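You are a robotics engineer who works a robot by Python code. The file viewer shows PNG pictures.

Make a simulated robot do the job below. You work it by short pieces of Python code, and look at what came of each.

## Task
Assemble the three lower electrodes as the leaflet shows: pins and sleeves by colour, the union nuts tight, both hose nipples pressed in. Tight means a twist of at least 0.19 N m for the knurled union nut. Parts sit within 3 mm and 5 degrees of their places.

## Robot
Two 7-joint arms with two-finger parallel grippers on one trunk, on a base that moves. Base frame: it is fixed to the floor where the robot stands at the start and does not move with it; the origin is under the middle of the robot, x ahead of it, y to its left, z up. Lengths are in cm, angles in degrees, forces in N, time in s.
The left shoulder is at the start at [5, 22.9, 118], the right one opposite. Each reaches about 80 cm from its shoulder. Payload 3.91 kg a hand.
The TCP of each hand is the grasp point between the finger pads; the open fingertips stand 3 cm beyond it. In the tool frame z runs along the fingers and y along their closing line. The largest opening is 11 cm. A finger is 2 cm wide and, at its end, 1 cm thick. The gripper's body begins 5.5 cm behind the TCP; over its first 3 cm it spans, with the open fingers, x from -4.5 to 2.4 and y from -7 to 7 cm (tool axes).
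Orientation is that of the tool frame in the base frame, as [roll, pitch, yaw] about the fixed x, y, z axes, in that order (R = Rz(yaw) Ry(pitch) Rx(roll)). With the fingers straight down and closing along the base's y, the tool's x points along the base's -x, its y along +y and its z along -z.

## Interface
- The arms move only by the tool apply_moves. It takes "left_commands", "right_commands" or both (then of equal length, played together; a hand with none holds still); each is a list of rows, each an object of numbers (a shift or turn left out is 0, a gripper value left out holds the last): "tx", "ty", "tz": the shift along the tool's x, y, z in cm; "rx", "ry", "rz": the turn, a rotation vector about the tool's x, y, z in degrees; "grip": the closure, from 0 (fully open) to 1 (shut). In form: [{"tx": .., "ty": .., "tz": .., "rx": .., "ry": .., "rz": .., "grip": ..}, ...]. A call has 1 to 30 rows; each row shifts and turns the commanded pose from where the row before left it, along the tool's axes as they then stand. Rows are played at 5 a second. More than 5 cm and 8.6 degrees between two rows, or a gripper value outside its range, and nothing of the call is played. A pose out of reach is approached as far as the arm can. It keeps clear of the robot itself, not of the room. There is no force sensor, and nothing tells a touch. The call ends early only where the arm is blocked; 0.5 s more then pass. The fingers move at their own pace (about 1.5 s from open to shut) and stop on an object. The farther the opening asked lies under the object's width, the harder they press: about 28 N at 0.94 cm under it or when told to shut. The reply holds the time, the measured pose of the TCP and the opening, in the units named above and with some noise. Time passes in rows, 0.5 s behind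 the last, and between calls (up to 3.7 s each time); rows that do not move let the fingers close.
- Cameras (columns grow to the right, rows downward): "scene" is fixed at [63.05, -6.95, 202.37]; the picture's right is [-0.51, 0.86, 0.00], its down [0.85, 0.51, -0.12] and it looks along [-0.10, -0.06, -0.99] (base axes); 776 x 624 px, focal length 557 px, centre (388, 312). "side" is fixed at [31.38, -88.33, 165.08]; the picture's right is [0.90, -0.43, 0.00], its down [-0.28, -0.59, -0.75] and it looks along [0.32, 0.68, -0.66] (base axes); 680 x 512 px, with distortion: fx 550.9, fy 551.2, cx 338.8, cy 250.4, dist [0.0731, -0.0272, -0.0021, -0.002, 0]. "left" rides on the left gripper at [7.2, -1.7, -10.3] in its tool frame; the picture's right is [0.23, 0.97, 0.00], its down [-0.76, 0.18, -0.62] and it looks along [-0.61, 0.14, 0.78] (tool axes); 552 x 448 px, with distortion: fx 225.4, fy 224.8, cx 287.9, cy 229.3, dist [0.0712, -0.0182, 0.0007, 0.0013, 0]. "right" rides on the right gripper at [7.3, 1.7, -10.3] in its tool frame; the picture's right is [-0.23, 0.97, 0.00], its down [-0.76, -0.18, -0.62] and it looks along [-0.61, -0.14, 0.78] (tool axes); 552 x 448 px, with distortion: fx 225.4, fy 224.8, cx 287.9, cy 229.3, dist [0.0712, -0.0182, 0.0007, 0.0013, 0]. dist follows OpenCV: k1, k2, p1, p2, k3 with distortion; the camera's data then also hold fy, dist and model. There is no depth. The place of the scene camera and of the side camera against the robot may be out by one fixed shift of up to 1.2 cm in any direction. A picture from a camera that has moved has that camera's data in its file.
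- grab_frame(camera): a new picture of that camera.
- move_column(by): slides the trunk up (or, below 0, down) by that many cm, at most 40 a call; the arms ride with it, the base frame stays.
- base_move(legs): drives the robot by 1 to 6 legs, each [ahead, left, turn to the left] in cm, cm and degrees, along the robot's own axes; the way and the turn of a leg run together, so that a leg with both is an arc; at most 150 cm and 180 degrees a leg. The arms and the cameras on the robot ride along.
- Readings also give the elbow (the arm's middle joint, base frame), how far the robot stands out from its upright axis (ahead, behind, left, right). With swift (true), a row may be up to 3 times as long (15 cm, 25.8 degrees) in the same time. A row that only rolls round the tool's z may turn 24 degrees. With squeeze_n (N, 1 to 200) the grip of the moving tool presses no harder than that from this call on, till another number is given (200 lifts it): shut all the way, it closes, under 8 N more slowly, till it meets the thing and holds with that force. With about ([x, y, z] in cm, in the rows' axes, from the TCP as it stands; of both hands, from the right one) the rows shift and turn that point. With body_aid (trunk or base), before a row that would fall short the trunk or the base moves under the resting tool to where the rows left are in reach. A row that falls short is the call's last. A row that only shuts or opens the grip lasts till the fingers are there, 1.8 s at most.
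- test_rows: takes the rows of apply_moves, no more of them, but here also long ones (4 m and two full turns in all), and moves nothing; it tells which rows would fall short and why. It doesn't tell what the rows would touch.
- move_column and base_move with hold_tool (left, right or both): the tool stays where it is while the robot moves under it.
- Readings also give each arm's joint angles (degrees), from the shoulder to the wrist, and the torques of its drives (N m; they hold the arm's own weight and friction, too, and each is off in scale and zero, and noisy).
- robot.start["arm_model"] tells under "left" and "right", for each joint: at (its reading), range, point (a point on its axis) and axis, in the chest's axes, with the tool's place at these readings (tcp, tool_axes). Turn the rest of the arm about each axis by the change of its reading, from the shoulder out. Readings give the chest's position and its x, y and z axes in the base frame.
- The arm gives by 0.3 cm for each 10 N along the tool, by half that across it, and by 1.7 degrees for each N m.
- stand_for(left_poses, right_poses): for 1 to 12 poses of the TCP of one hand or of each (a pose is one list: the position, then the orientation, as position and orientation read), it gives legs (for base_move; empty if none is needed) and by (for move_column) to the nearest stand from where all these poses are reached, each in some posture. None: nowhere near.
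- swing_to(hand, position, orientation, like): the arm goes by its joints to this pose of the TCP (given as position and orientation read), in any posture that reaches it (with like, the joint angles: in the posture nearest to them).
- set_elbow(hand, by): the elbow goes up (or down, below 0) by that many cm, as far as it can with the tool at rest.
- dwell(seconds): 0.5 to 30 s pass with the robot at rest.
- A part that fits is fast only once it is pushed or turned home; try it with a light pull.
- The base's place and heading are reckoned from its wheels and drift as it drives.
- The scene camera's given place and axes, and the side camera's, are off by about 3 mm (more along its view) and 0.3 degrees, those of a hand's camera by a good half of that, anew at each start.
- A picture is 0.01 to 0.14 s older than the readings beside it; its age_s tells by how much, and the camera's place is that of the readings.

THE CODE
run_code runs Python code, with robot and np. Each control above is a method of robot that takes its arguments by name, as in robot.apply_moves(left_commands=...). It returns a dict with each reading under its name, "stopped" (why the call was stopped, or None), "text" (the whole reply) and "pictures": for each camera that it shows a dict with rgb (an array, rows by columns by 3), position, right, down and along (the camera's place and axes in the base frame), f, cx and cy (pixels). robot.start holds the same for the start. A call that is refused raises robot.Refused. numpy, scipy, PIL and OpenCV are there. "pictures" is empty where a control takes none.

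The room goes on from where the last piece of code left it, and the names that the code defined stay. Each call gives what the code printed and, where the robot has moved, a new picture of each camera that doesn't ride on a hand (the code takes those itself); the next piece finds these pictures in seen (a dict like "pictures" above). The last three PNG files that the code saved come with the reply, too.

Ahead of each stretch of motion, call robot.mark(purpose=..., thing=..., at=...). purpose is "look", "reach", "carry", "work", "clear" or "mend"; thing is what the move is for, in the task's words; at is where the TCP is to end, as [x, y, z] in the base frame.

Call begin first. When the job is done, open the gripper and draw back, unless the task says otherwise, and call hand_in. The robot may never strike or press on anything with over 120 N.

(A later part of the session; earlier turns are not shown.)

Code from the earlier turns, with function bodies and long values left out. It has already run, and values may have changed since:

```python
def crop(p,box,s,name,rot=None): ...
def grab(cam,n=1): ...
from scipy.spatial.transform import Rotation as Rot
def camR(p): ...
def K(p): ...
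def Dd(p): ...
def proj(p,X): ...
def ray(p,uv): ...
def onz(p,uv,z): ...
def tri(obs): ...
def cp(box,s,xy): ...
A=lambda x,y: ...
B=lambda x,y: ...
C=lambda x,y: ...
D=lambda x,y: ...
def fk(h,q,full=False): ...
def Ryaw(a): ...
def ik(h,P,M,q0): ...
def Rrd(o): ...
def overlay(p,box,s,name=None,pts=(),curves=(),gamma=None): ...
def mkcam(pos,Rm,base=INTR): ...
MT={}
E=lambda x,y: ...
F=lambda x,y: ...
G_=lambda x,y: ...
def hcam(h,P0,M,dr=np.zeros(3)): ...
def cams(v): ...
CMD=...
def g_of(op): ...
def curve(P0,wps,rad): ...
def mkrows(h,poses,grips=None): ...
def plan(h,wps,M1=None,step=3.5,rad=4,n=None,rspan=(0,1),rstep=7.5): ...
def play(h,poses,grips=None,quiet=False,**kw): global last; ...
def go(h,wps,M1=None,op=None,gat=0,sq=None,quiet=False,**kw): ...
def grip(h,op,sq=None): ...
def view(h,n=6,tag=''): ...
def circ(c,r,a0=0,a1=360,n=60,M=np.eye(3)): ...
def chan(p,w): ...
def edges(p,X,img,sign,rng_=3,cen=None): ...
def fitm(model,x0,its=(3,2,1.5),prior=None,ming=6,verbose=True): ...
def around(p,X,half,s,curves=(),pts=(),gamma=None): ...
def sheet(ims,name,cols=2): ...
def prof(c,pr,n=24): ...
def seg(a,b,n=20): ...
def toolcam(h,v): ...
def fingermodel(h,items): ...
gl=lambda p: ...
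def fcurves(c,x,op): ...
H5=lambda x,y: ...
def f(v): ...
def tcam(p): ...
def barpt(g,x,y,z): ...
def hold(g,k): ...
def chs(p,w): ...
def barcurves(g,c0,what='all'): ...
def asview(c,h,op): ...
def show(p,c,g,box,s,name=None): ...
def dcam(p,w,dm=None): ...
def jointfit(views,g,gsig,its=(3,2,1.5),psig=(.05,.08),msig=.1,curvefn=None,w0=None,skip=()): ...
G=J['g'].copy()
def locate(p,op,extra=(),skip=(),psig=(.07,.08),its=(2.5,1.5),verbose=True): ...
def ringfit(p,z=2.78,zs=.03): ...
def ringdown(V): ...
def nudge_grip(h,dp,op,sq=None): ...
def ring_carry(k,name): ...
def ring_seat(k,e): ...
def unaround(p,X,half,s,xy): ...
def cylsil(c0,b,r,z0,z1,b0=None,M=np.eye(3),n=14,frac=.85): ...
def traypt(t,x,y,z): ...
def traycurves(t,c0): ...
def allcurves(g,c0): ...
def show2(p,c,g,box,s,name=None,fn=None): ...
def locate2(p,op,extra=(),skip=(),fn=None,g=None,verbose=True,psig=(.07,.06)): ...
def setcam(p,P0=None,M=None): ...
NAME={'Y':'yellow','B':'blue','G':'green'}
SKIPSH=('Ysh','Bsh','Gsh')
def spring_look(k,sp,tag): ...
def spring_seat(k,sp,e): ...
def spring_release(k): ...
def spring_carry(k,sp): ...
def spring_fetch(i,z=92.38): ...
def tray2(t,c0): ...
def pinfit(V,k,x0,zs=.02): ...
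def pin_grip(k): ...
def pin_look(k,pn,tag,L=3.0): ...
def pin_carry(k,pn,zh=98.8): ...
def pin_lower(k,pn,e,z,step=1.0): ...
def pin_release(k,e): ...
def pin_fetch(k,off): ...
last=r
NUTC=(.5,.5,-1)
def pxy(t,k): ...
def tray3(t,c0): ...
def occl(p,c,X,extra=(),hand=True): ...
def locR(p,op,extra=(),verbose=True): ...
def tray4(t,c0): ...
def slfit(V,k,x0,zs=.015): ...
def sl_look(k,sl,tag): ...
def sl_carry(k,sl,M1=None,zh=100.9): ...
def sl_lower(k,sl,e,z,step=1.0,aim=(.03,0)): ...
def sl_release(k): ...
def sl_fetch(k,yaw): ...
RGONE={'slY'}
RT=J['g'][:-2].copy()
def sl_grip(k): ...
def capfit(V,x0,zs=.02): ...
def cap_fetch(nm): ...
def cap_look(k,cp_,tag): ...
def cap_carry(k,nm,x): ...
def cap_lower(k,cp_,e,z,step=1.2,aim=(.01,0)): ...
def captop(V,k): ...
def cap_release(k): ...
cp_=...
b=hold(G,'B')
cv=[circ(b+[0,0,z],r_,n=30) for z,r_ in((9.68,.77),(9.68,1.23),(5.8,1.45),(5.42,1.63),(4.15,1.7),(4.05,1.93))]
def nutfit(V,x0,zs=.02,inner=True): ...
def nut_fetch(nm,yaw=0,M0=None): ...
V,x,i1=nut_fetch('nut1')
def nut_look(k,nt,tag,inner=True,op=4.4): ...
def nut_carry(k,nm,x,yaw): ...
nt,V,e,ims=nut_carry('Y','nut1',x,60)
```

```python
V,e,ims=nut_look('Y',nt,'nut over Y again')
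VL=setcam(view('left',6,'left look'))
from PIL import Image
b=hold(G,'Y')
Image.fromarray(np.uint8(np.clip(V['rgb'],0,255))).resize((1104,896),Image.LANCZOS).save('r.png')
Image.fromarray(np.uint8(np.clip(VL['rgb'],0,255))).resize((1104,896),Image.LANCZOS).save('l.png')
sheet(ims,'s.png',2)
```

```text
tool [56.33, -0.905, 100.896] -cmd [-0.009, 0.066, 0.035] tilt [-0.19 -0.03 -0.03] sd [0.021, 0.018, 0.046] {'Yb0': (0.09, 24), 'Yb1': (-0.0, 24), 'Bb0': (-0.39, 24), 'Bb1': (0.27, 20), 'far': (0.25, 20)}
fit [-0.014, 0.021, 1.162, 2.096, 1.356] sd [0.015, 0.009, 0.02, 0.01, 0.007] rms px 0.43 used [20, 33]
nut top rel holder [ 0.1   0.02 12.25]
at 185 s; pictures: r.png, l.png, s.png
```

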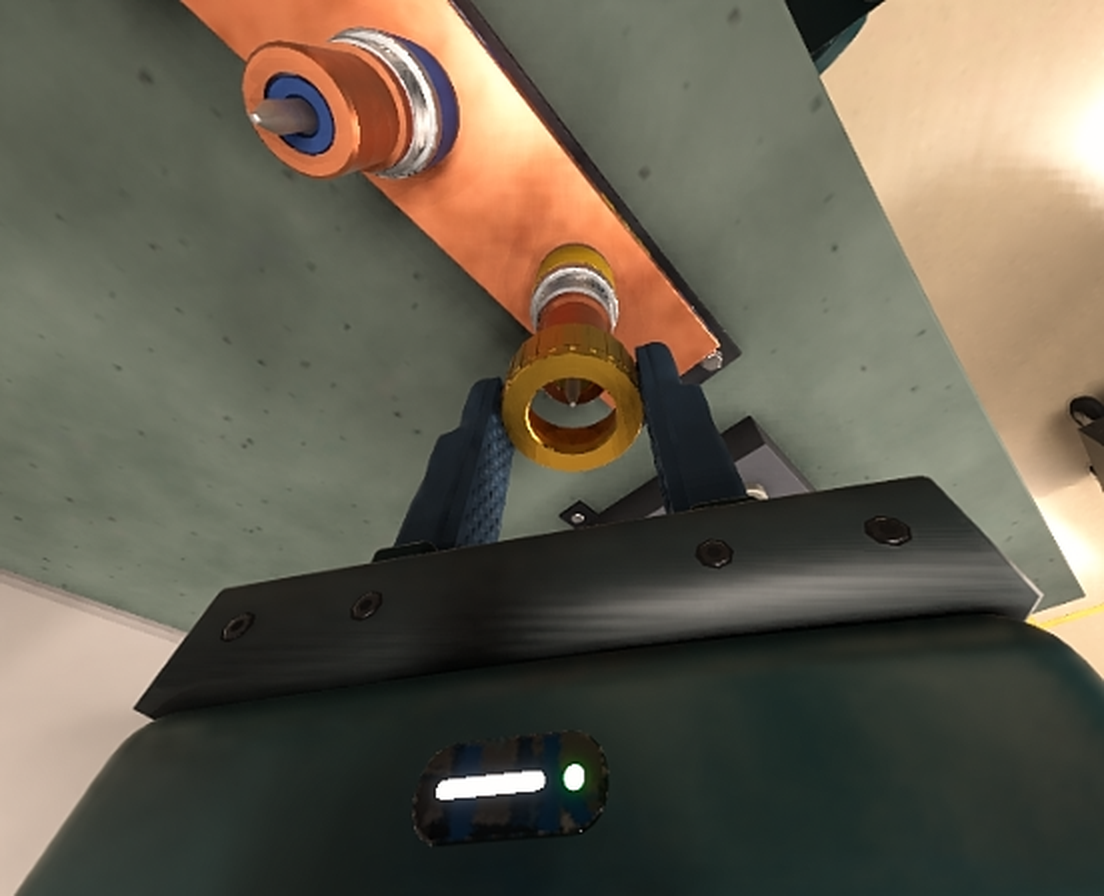

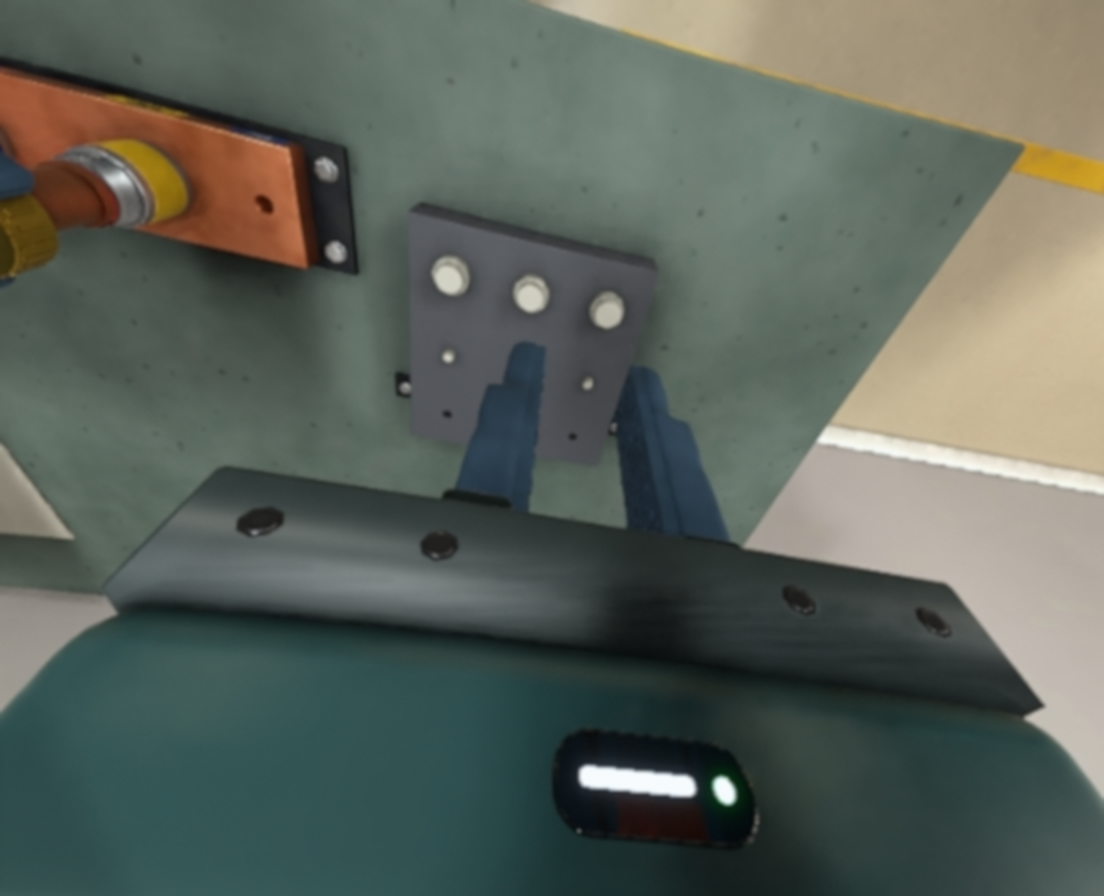

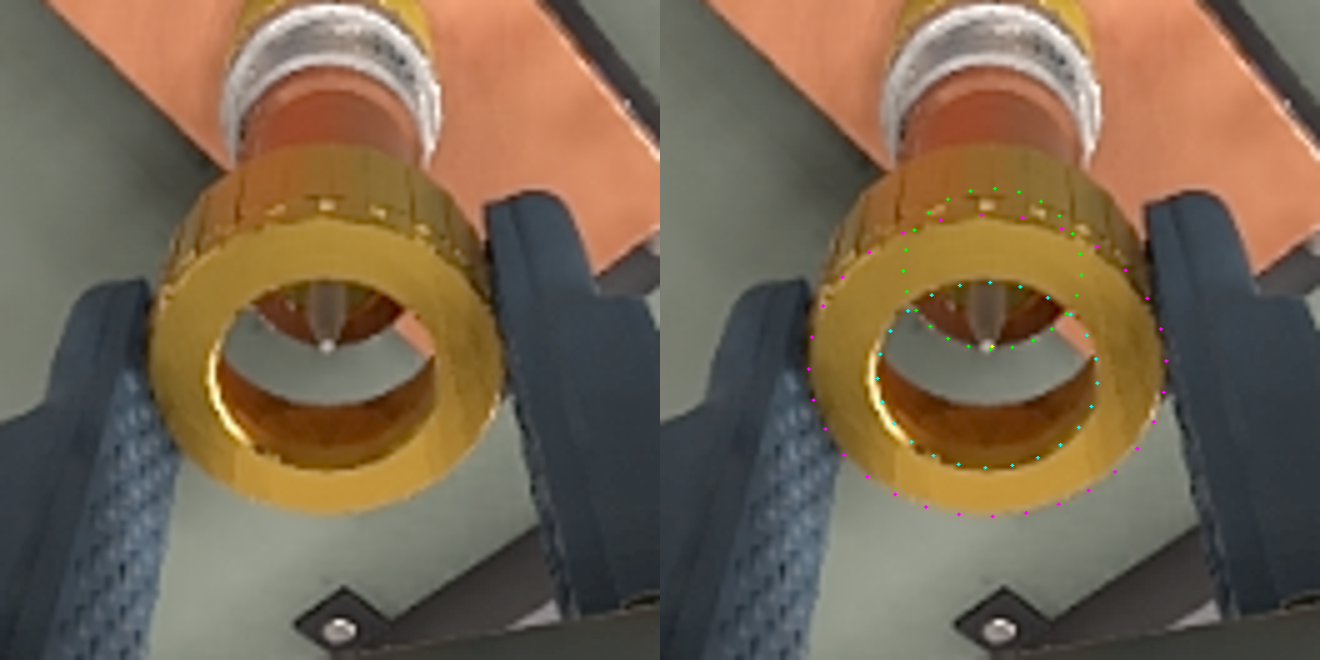

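```python
b=hold(G,'Y')
robot.mark(purpose='carry',thing='union nut onto the yellow holder',at=[b[0],b[1],96.2])
P=CMD['right'][0]
go('right',[P+[-.06,-.03,-1.95]],n=3)
V,e,ims=nut_look('Y',nt,'nut lip over cap Y'); sheet(ims,'s.png',2)
```

```text
t=186.1 cmd [56.28 -1.   98.91] err [ 0.    0.03 -0.03] rot [-0.22  0.01 -0.1 ] open 4.27 tq [13.11, 0.67, 6.53, -0.51, -0.03, -0.06, -0.04] STOP=None
tool [56.283, -0.95, 98.999] -cmd [0.004, 0.052, 0.088] tilt [-0.19 -0.04 -0.05] sd [0.019, 0.017, 0.043] {'Yb0': (0.12, 24), 'Yb1': (-0.02, 24), 'Bb0': (-0.54, 24), 'Bb1': (0.38, 21), 'far': (0.26, 20)}
fit [-0.001, 0.017, 1.162, 2.105, 1.356] sd [0.015, 0.007, 0.02, 0.009, 0.006] rms px 0.37 used [20, 36]
nut top rel holder [ 0.05 -0.03 10.35]
at 186 s; pictures: scene, side, s.png
```

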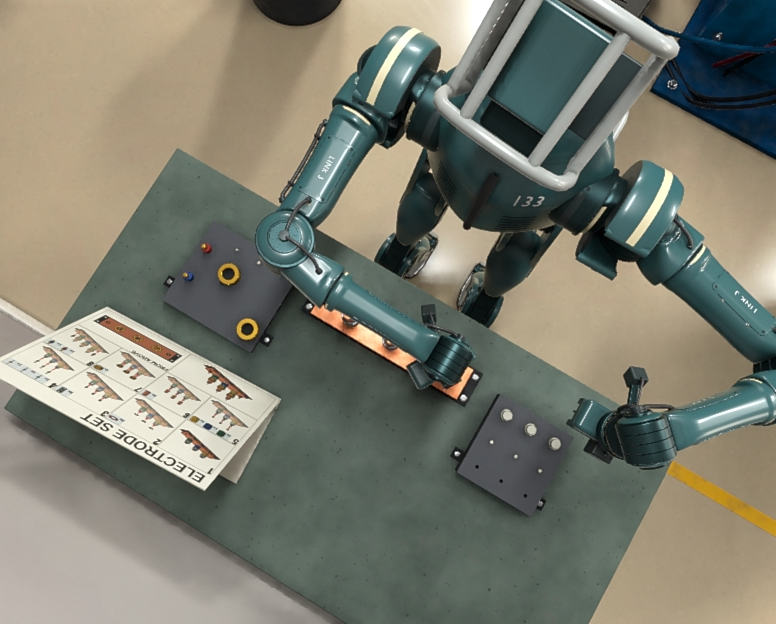

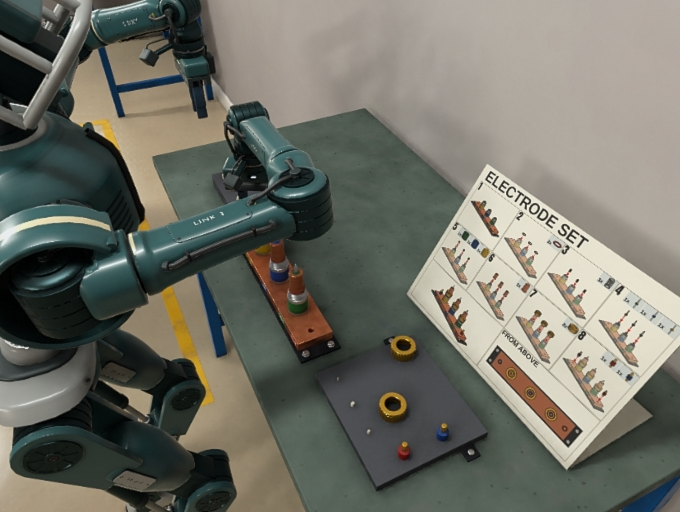

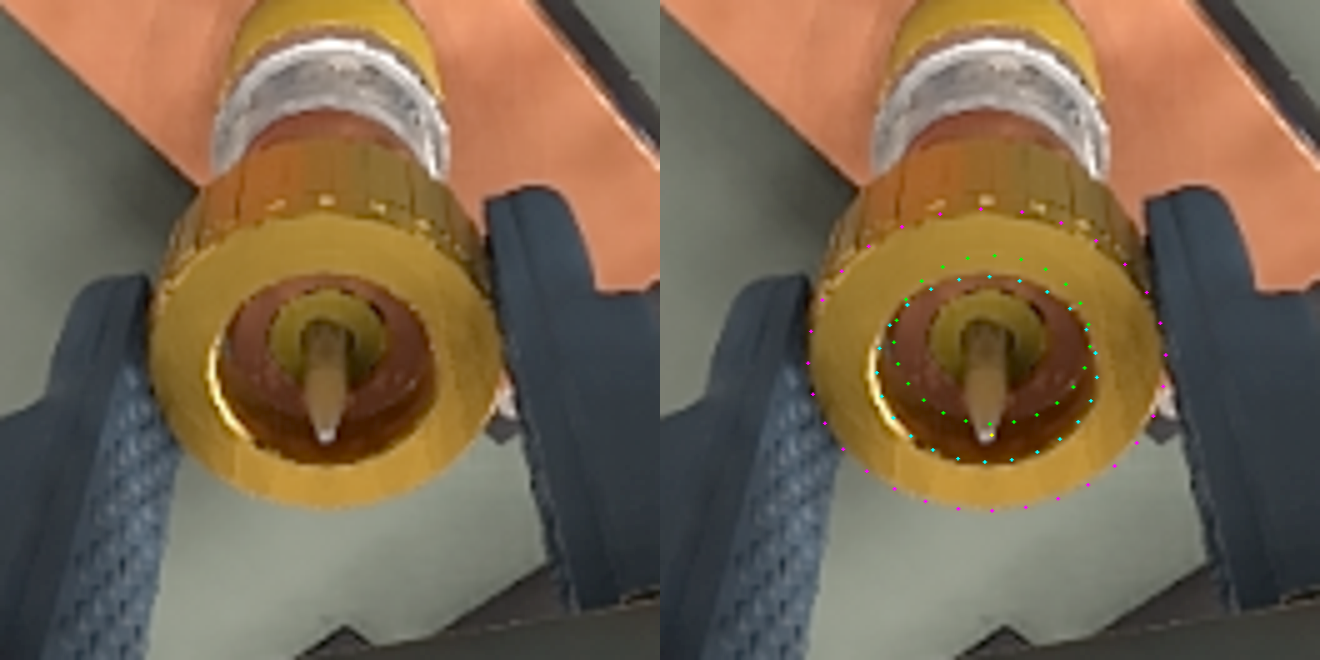

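```python
P=CMD['right'][0]
go('right',[P+[0,0,-1.0]],n=4)
V,e,ims=nut_look('Y',nt,'nut round cap Y',inner=False); sheet(ims,'s.png',2)
```

```text
t=187.3 cmd [56.28 -1.   97.91] err [-0.02  0.05 -0.14] rot [-0.22  0.01 -0.2 ] open 4.27 tq [13.13, -0.09, 6.4, -0.74, -0.02, 0.01, -0.05] STOP=None
tool [56.251, -0.948, 97.968] -cmd [-0.028, 0.054, 0.058] tilt [-0.19 -0.05 -0.11] sd [0.019, 0.015, 0.04] {'Yb0': (0.0, 24), 'Yb1': (0.12, 24), 'Bb0': (-0.71, 24), 'Bb1': (0.34, 22), 'far': (0.27, 19)}
fit [0.039, 0.01, 1.161, 2.143, 1.328] sd [0.035, 0.013, 0.02, 0.028, 0.03] rms px 0.17 used [20]
nut top rel holder [ 0.   -0.07  9.32]
at 187 s; pictures: scene, side, s.png
```

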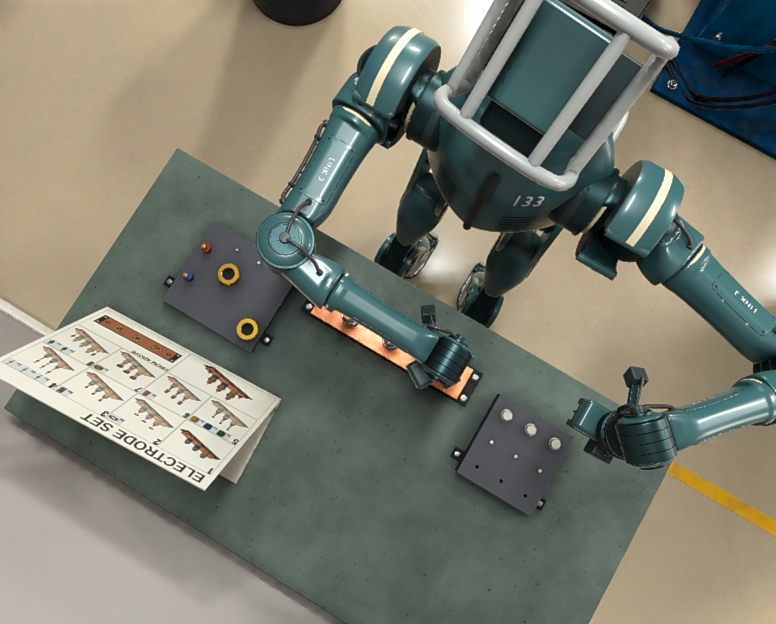

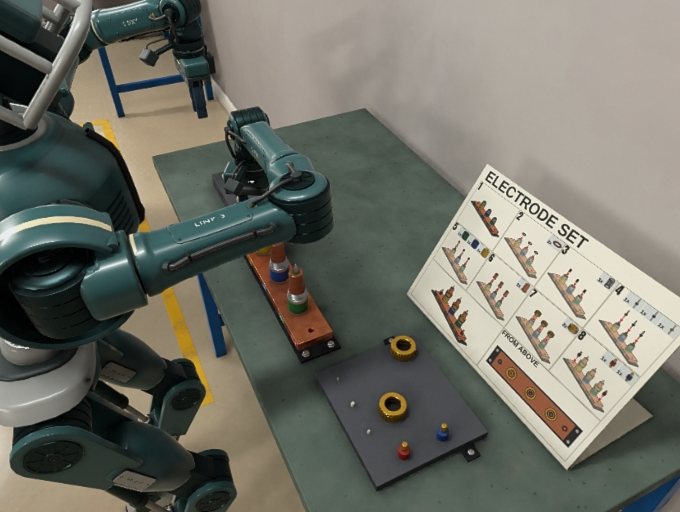

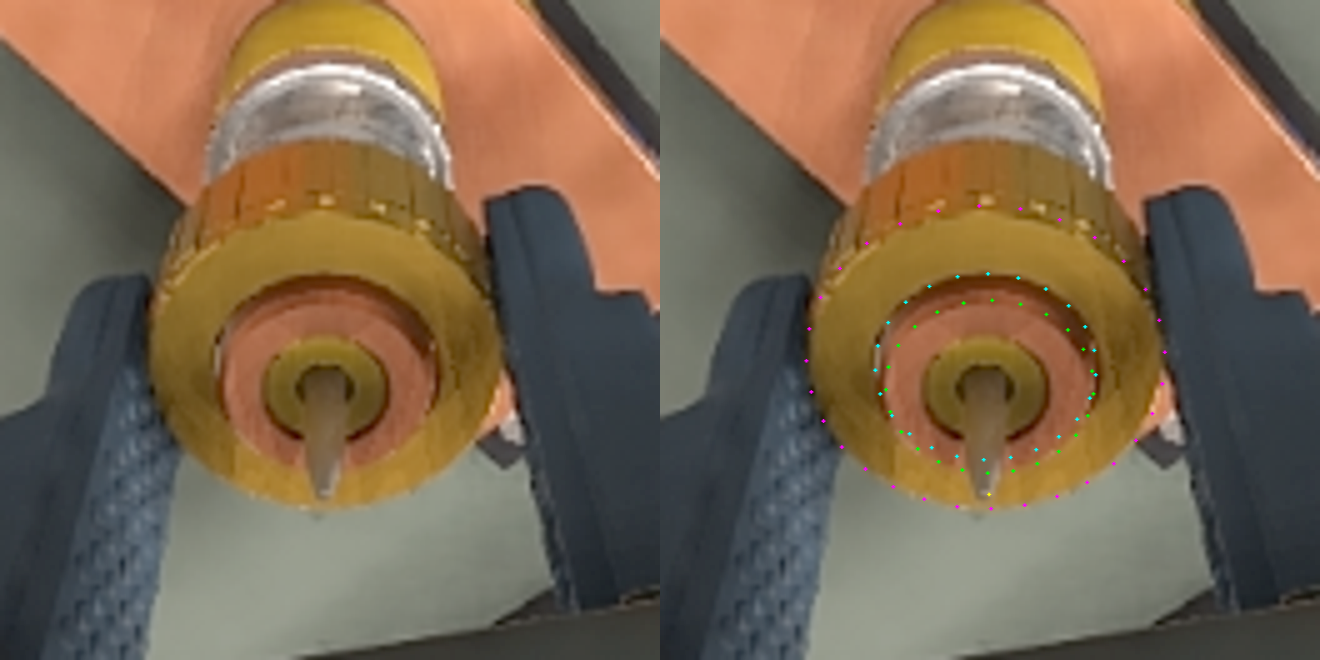

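```python
P=CMD['right'][0]
go('right',[P+[0.01,0.02,-1.85]],n=5)
V,e,ims=nut_look('Y',nt,'nut at thread Y',inner=False); sheet(ims,'s.png',2)
```

```text
t=188.5 cmd [56.29 -0.98 96.06] err [ 0.13  0.11 -0.03] rot [-0.17  0.1  -0.1 ] open 4.27 tq [13.35, -0.31, 6.67, -0.43, -0.05, -0.05, -0.04] STOP=None
tool [56.264, -0.948, 96.137] -cmd [-0.025, 0.034, 0.076] tilt [-0.16  0.02 -0.06] sd [0.018, 0.013, 0.037] {'Yb0': (0.06, 24), 'Yb1': (0.09, 18), 'Bb0': (-0.94, 18), 'Bb1': (0.28, 22), 'far': (0.33, 19)}
fit [0.028, 0.013, 1.161, 2.151, 1.328] sd [0.0, 0.0, 0.02, 0.03, 0.03] rms px 0.0 used [0]
nut top rel holder [ 0.02 -0.06  7.49]
at 189 s; pictures: scene, side, s.png
```

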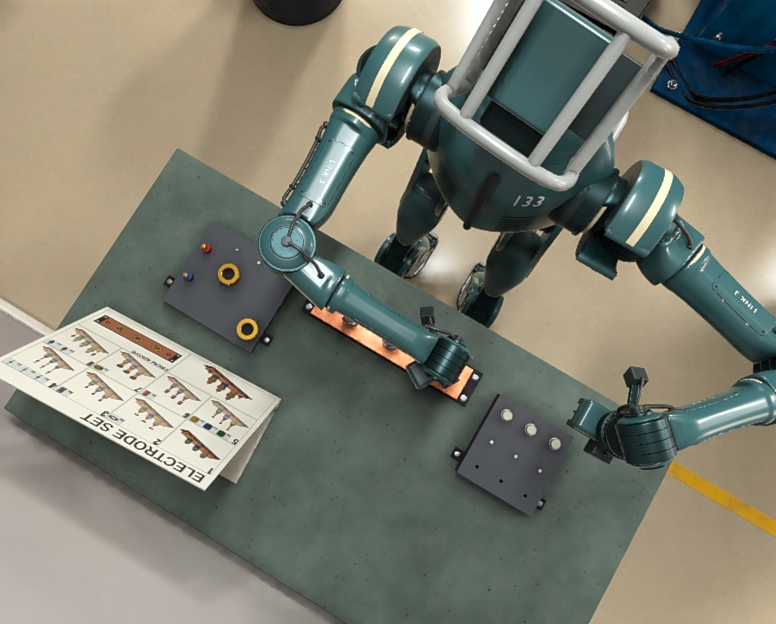

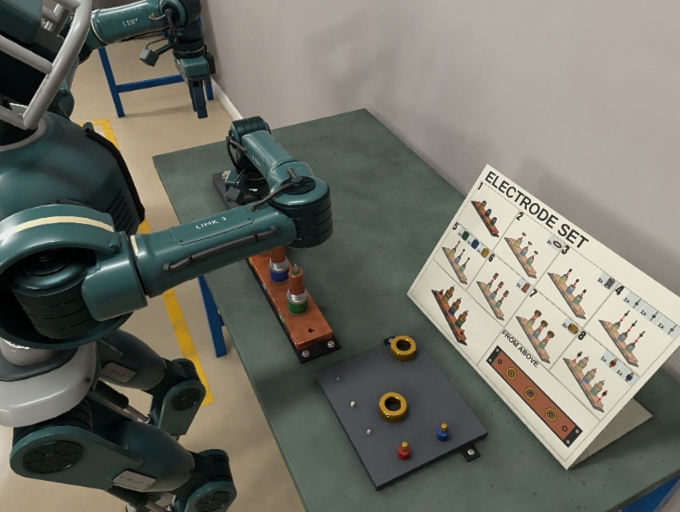

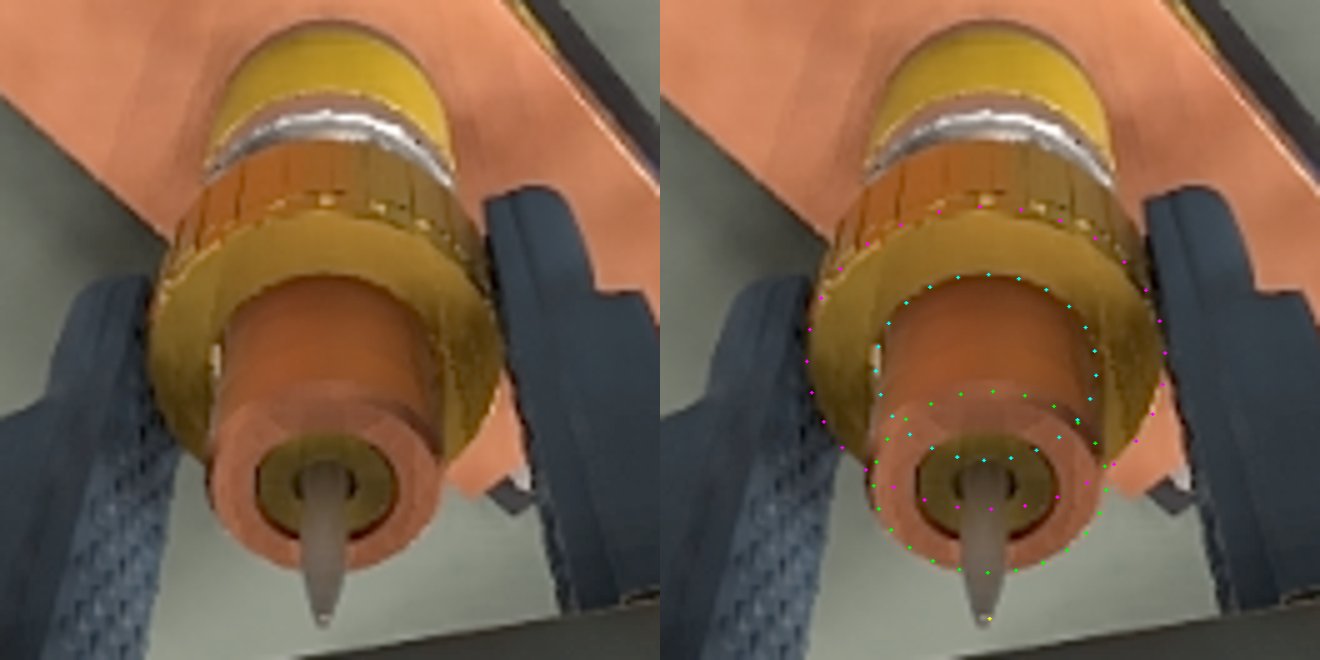

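```python
P=CMD['right'][0]
go('right',[P+[0,0,-.45]],n=3)
V,e,ims=nut_look('Y',nt,'nut at thread Y 2',inner=False); sheet(ims,'s.png',2)
```

```text
t=189.4 cmd [56.29 -0.98 95.61] err [-0.08  0.09  0.22] rot [-0.17  0.1  -0.1 ] open 4.27 tq [11.31, -0.54, 4.82, -1.01, -0.35, -0.37, -0.1] STOP=None
tool [56.283, -0.957, 95.931] -cmd [-0.007, 0.025, 0.32] tilt [-0.16  0.02 -0.09] sd [0.02, 0.014, 0.042] {'Yb0': (-0.1, 24), 'Yb1': (-0.17, 12), 'Bb0': (-0.74, 17), 'Bb1': (0.2, 21), 'far': (0.53, 19)}
fit [0.028, 0.013, 1.161, 2.151, 1.328] sd [0.0, 0.0, 0.02, 0.03, 0.03] rms px 0.0 used [0]
nut top rel holder [ 0.04 -0.07  7.29]
at 189 s; pictures: scene, side, s.png
```

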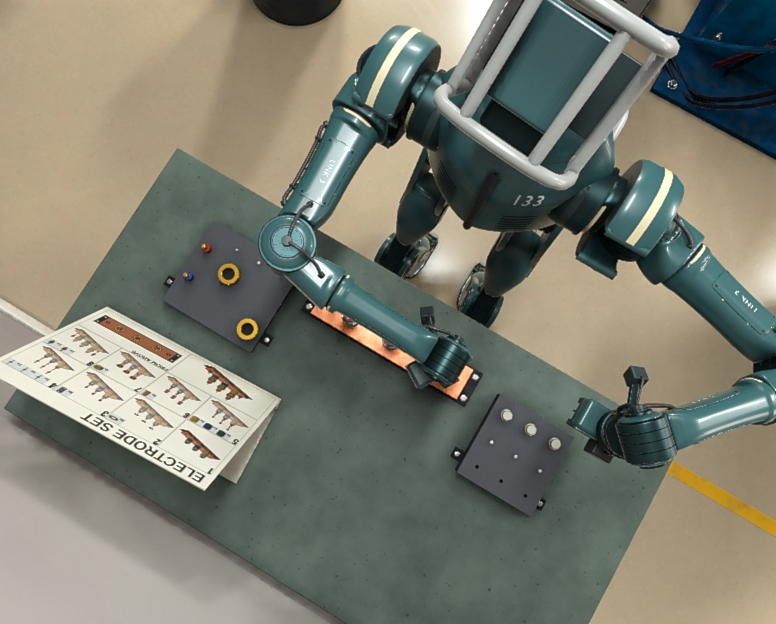

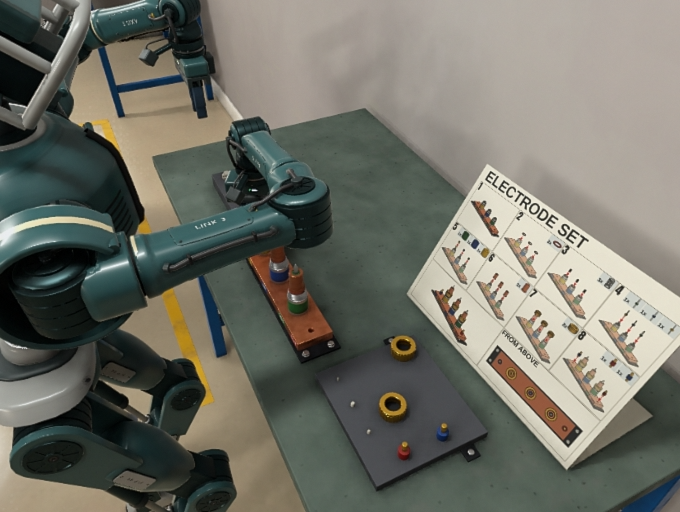

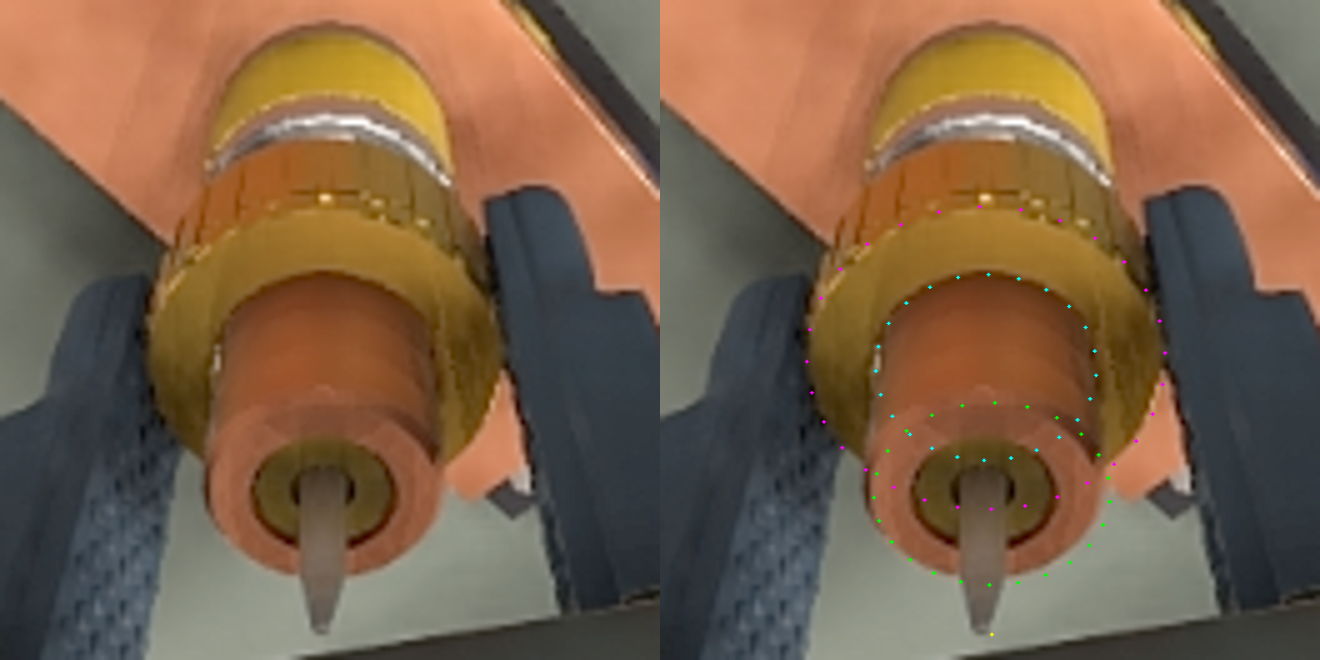

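```python
def spin(h,deg,dz=0,dxy=(0,0),rate=22,grips=None,sq=None,quiet=False,ease=True):
    P,M=CMD[h]; n=int(np.ceil(abs(deg)/rate))
    w=np.ones(n)
    if ease and n>=3:
        n+=1; w=np.ones(n); w[0]=w[-1]=.5
    u=np.cumsum(w)/w.sum()
    poses=[(P+np.array([dxy[0],dxy[1],dz])*x,M@Rot.from_rotvec([0,0,deg*x],degrees=True).as_matrix()) for x in u]
    return play(h,poses,grips,quiet=quiet,**({'squeeze_n':sq} if sq else {}))
b=hold(G,'Y')
robot.mark(purpose='work',thing='screw the union nut onto the yellow holder',at=[b[0],b[1],95.3])
spin('right',120,dz=-.03)
print(last['right_joint angles'],last["right joints allow a turn about the tool's z of"])
V,e,ims=nut_look('Y',nt,'nut Y turn1',inner=False); sheet(ims,'s.png',2)
Image.fromarray(np.uint8(np.clip(V['rgb'],0,255))).resize((1104,896),Image.LANCZOS).save('r.png')
```

```text
t=191.2 cmd [56.29 -0.98 95.58] err [0.01 0.01 0.22] rot [-0.41  0.11 -0.  ] open 4.27 tq [12.44, -1.18, 5.74, -0.78, -0.23, -0.81, 0.04] STOP=None
[92.7, 1.1, -98.9, 91.3, -87.4, 81.4, -30.1] [200.0, -140.0]
tool [56.256, -0.921, 95.842] -cmd [-0.034, 0.061, 0.261] tilt [-0.26  0.07 -0.02] sd [0.017, 0.014, 0.039] {'Yb0': (-0.22, 24), 'Yb1': (-0.07, 17), 'hL': (-0.67, 19), 'hLend': (0.35, 14), 'far': (0.18, 18)}
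fit [-0.024, -0.058, 1.161, 2.151, 1.328] sd [0.166, 0.2, 0.02, 0.03, 0.03] rms px 0.03 used [3]
nut top rel holder [-0.   -0.06  7.2 ]
at 191 s; pictures: scene, side, s.png, r.png
```

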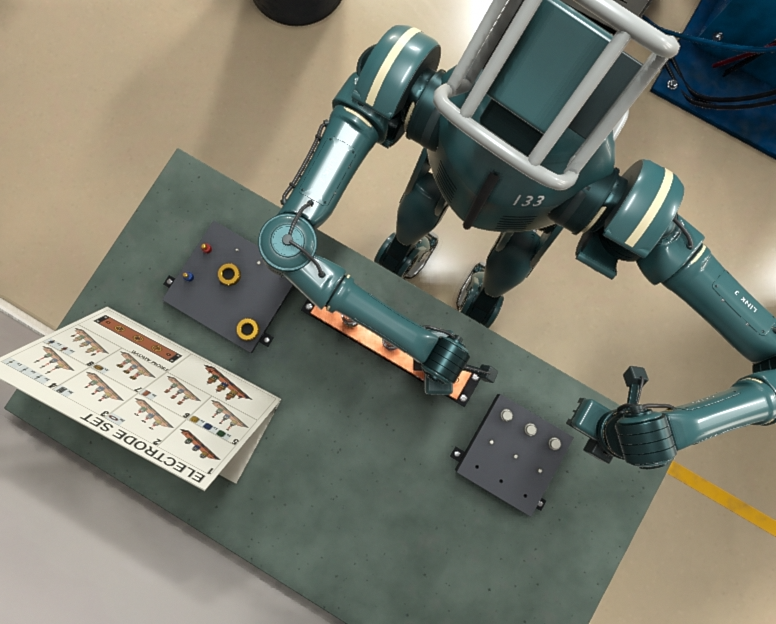

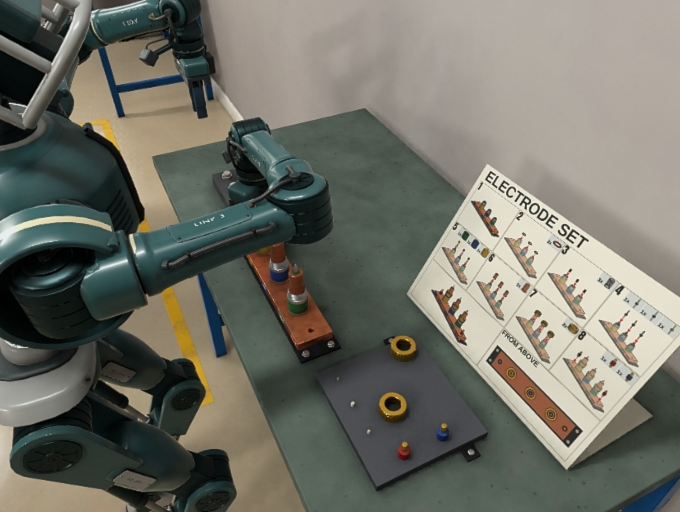

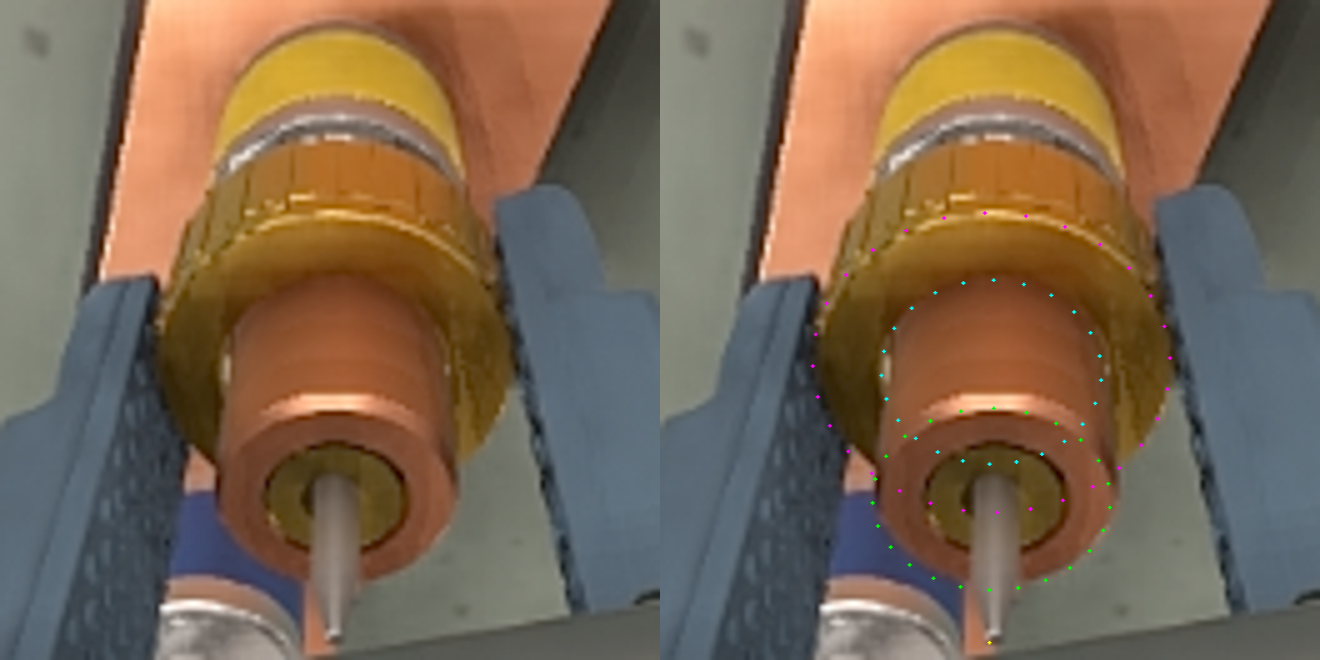

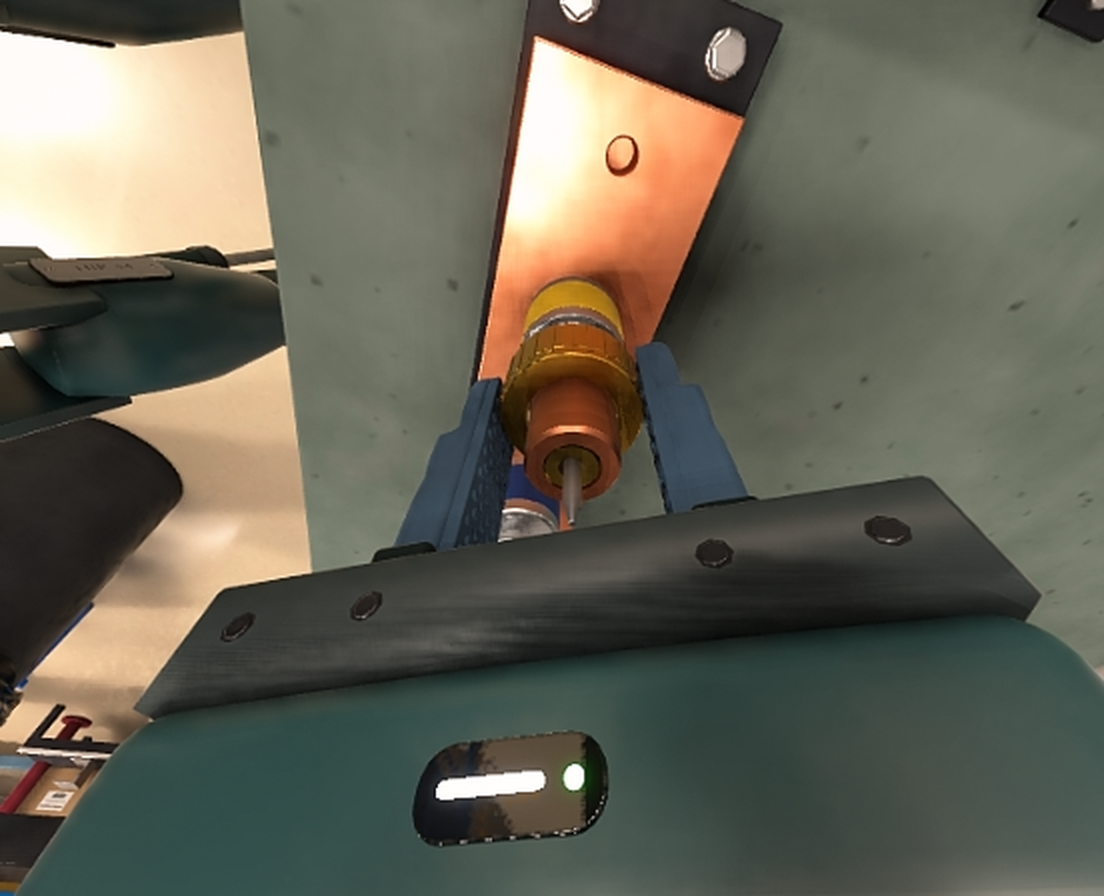

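```python
spin('right',195,dz=-.07)
print(last['right_joint angles'],last["right joints allow a turn about the tool's z of"])
V,e,ims=nut_look('Y',nt,'nut Y turn2',inner=False); sheet(ims,'s.png',2)
Image.fromarray(np.uint8(np.clip(V['rgb'],0,255))).resize((1104,896),Image.LANCZOS).save('r.png')
```

```text
t=193.5 cmd [56.29 -0.98 95.51] err [-0.02  0.01  0.15] rot [-0.   0.   0.2] open 4.27 tq [12.98, 0.13, 5.29, -1.97, -0.32, -0.41, 0.06] STOP=None
[97.1, 0.3, -103.0, 91.3, -82.9, 77.1, 164.3] [10.0, -330.0]
tool [56.285, -0.983, 95.712] -cmd [-0.004, -0.002, 0.201] tilt [-0.02 -0.01  0.21] sd [0.018, 0.012, 0.052] {'Yb0': (-0.64, 24), 'Bb0': (-0.13, 24), 'far': (0.12, 28)}
fit [0.187, -0.033, 1.161, 2.151, 1.328] sd [0.045, 0.14, 0.02, 0.03, 0.03] rms px 0.0 used [2]
nut top rel holder [ 0.15 -0.24  7.07]
at 194 s; pictures: scene, side, s.png, r.png
```

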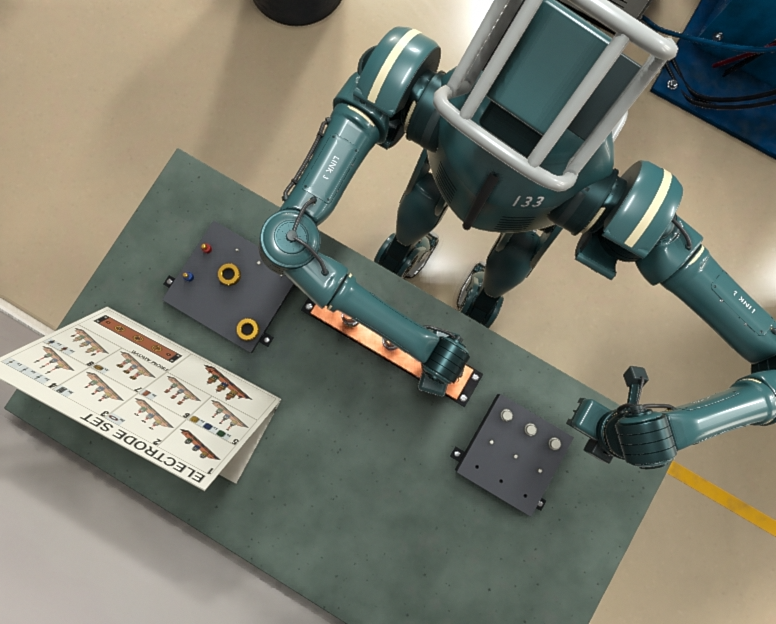

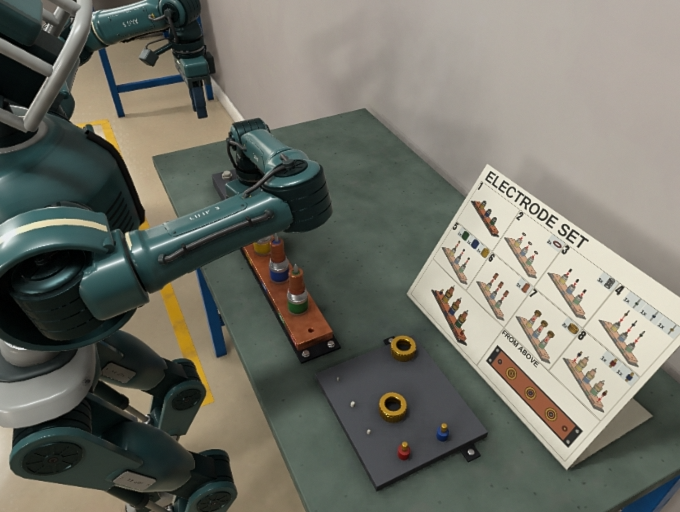

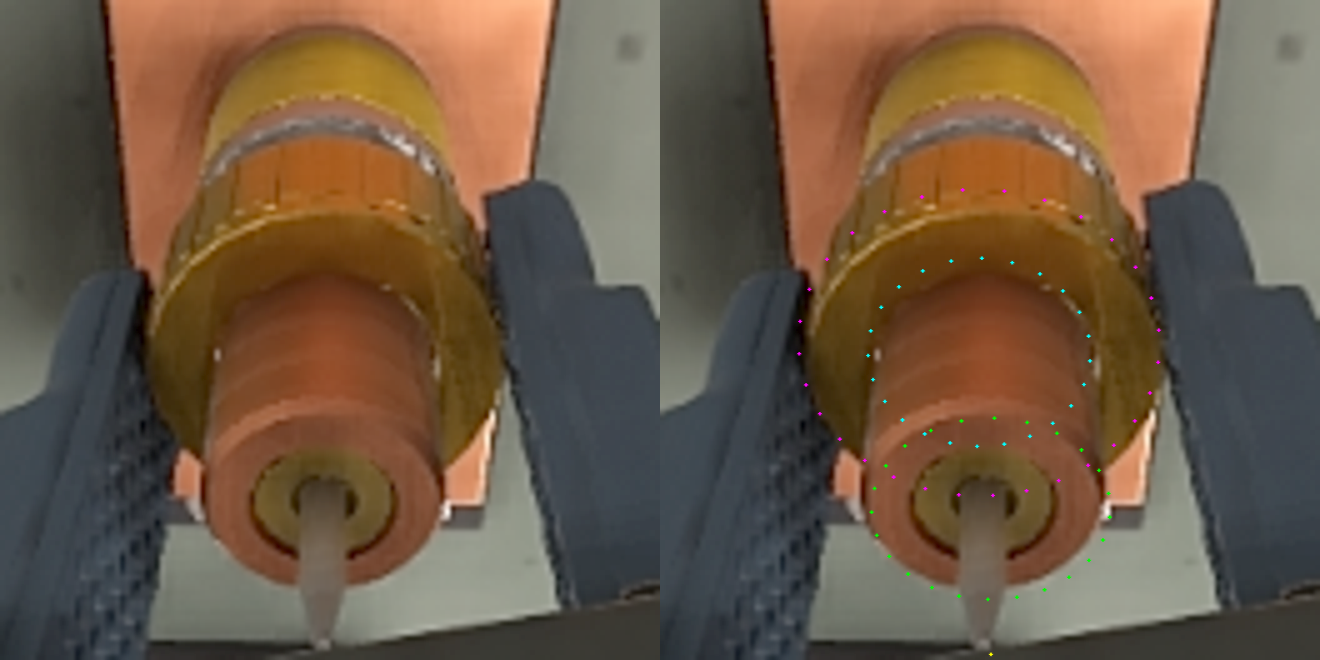

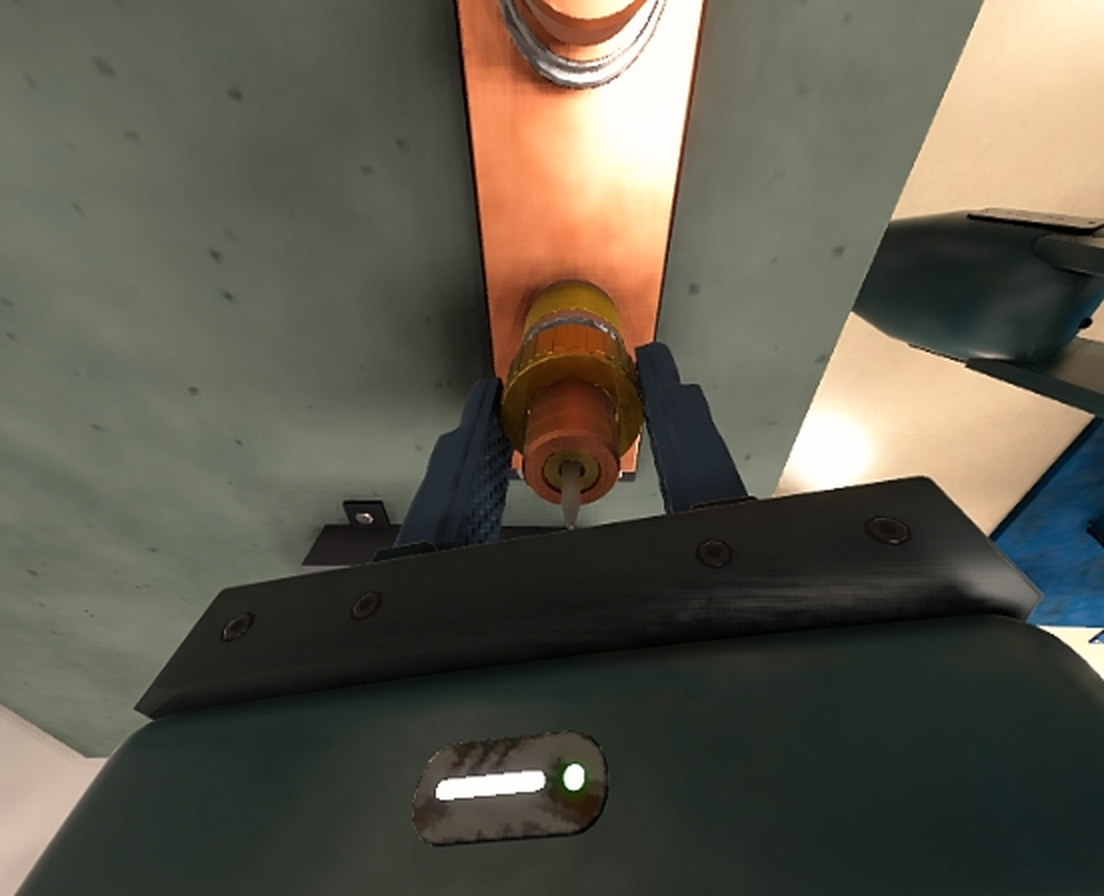

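```python
def rewind(h,deg,dz=0,op=5.3,sq=10,dxy=(0,0)):
    P,M=CMD[h]; n=int(np.ceil(abs(deg)/23.5))+1; w=np.ones(n); w[0]=w[-1]=.5; u=np.cumsum(w)/w.sum()
    poses=[(P,M)]+[(P+np.array([dxy[0],dxy[1],dz])*x,M@Rot.from_rotvec([0,0,-deg*x],degrees=True).as_matrix()) for x in u]
    poses.append(poses[-1]); grips=[g_of(op)]+[None]*n+[1.0]
    return play(h,poses,grips,squeeze_n=sq)
rewind('right',325,dz=.03)
print(last['right_joint angles'],last["right joints allow a turn about the tool's z of"])
V=locate(view('right',8,'nut Y regrip1'),4.4,[(0,0,2.4,1.0,3.4)],skip=SKIPSH)
b=hold(G,'Y'); ims=[around(V,b+[0,0,6.2],66,5,gamma=.7),around(V,b+[0,0,6.2],66,5,[circ(b+[0,0,7.07],2.15,n=30),circ(b+[0,0,9.67],1.23,n=24),(b+[0,0,11.6])[None]],gamma=.7)]
VL=setcam(view('left',6,'left look')); ims.append(around(VL,b+[0,0,4],66,5,gamma=.7))
sheet(ims,'s.png',3)
```

```text
t=198.7 cmd [56.29 -0.98 95.54] err [ 0.04  0.11 -0.09] rot [ 0.03 -0.22 -0.  ] open 4.22 tq [13.39, -0.04, 6.42, -0.08, -0.02, -0.01, -0.06] STOP=None
[91.4, 1.4, -97.5, 91.6, -89.0, 82.5, -159.9] [330.0, -10.0]
tool [56.251, -0.938, 95.579] -cmd [-0.038, 0.043, 0.038] tilt [-0.02 -0.21  0.03] sd [0.019, 0.013, 0.04] {'Yb0': (0.07, 24), 'Yb1': (0.0, 11), 'Bb0': (-0.55, 20), 'Bb1': (0.41, 17), 'far': (0.15, 20)}
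at 199 s; pictures: scene, side, s.png
```

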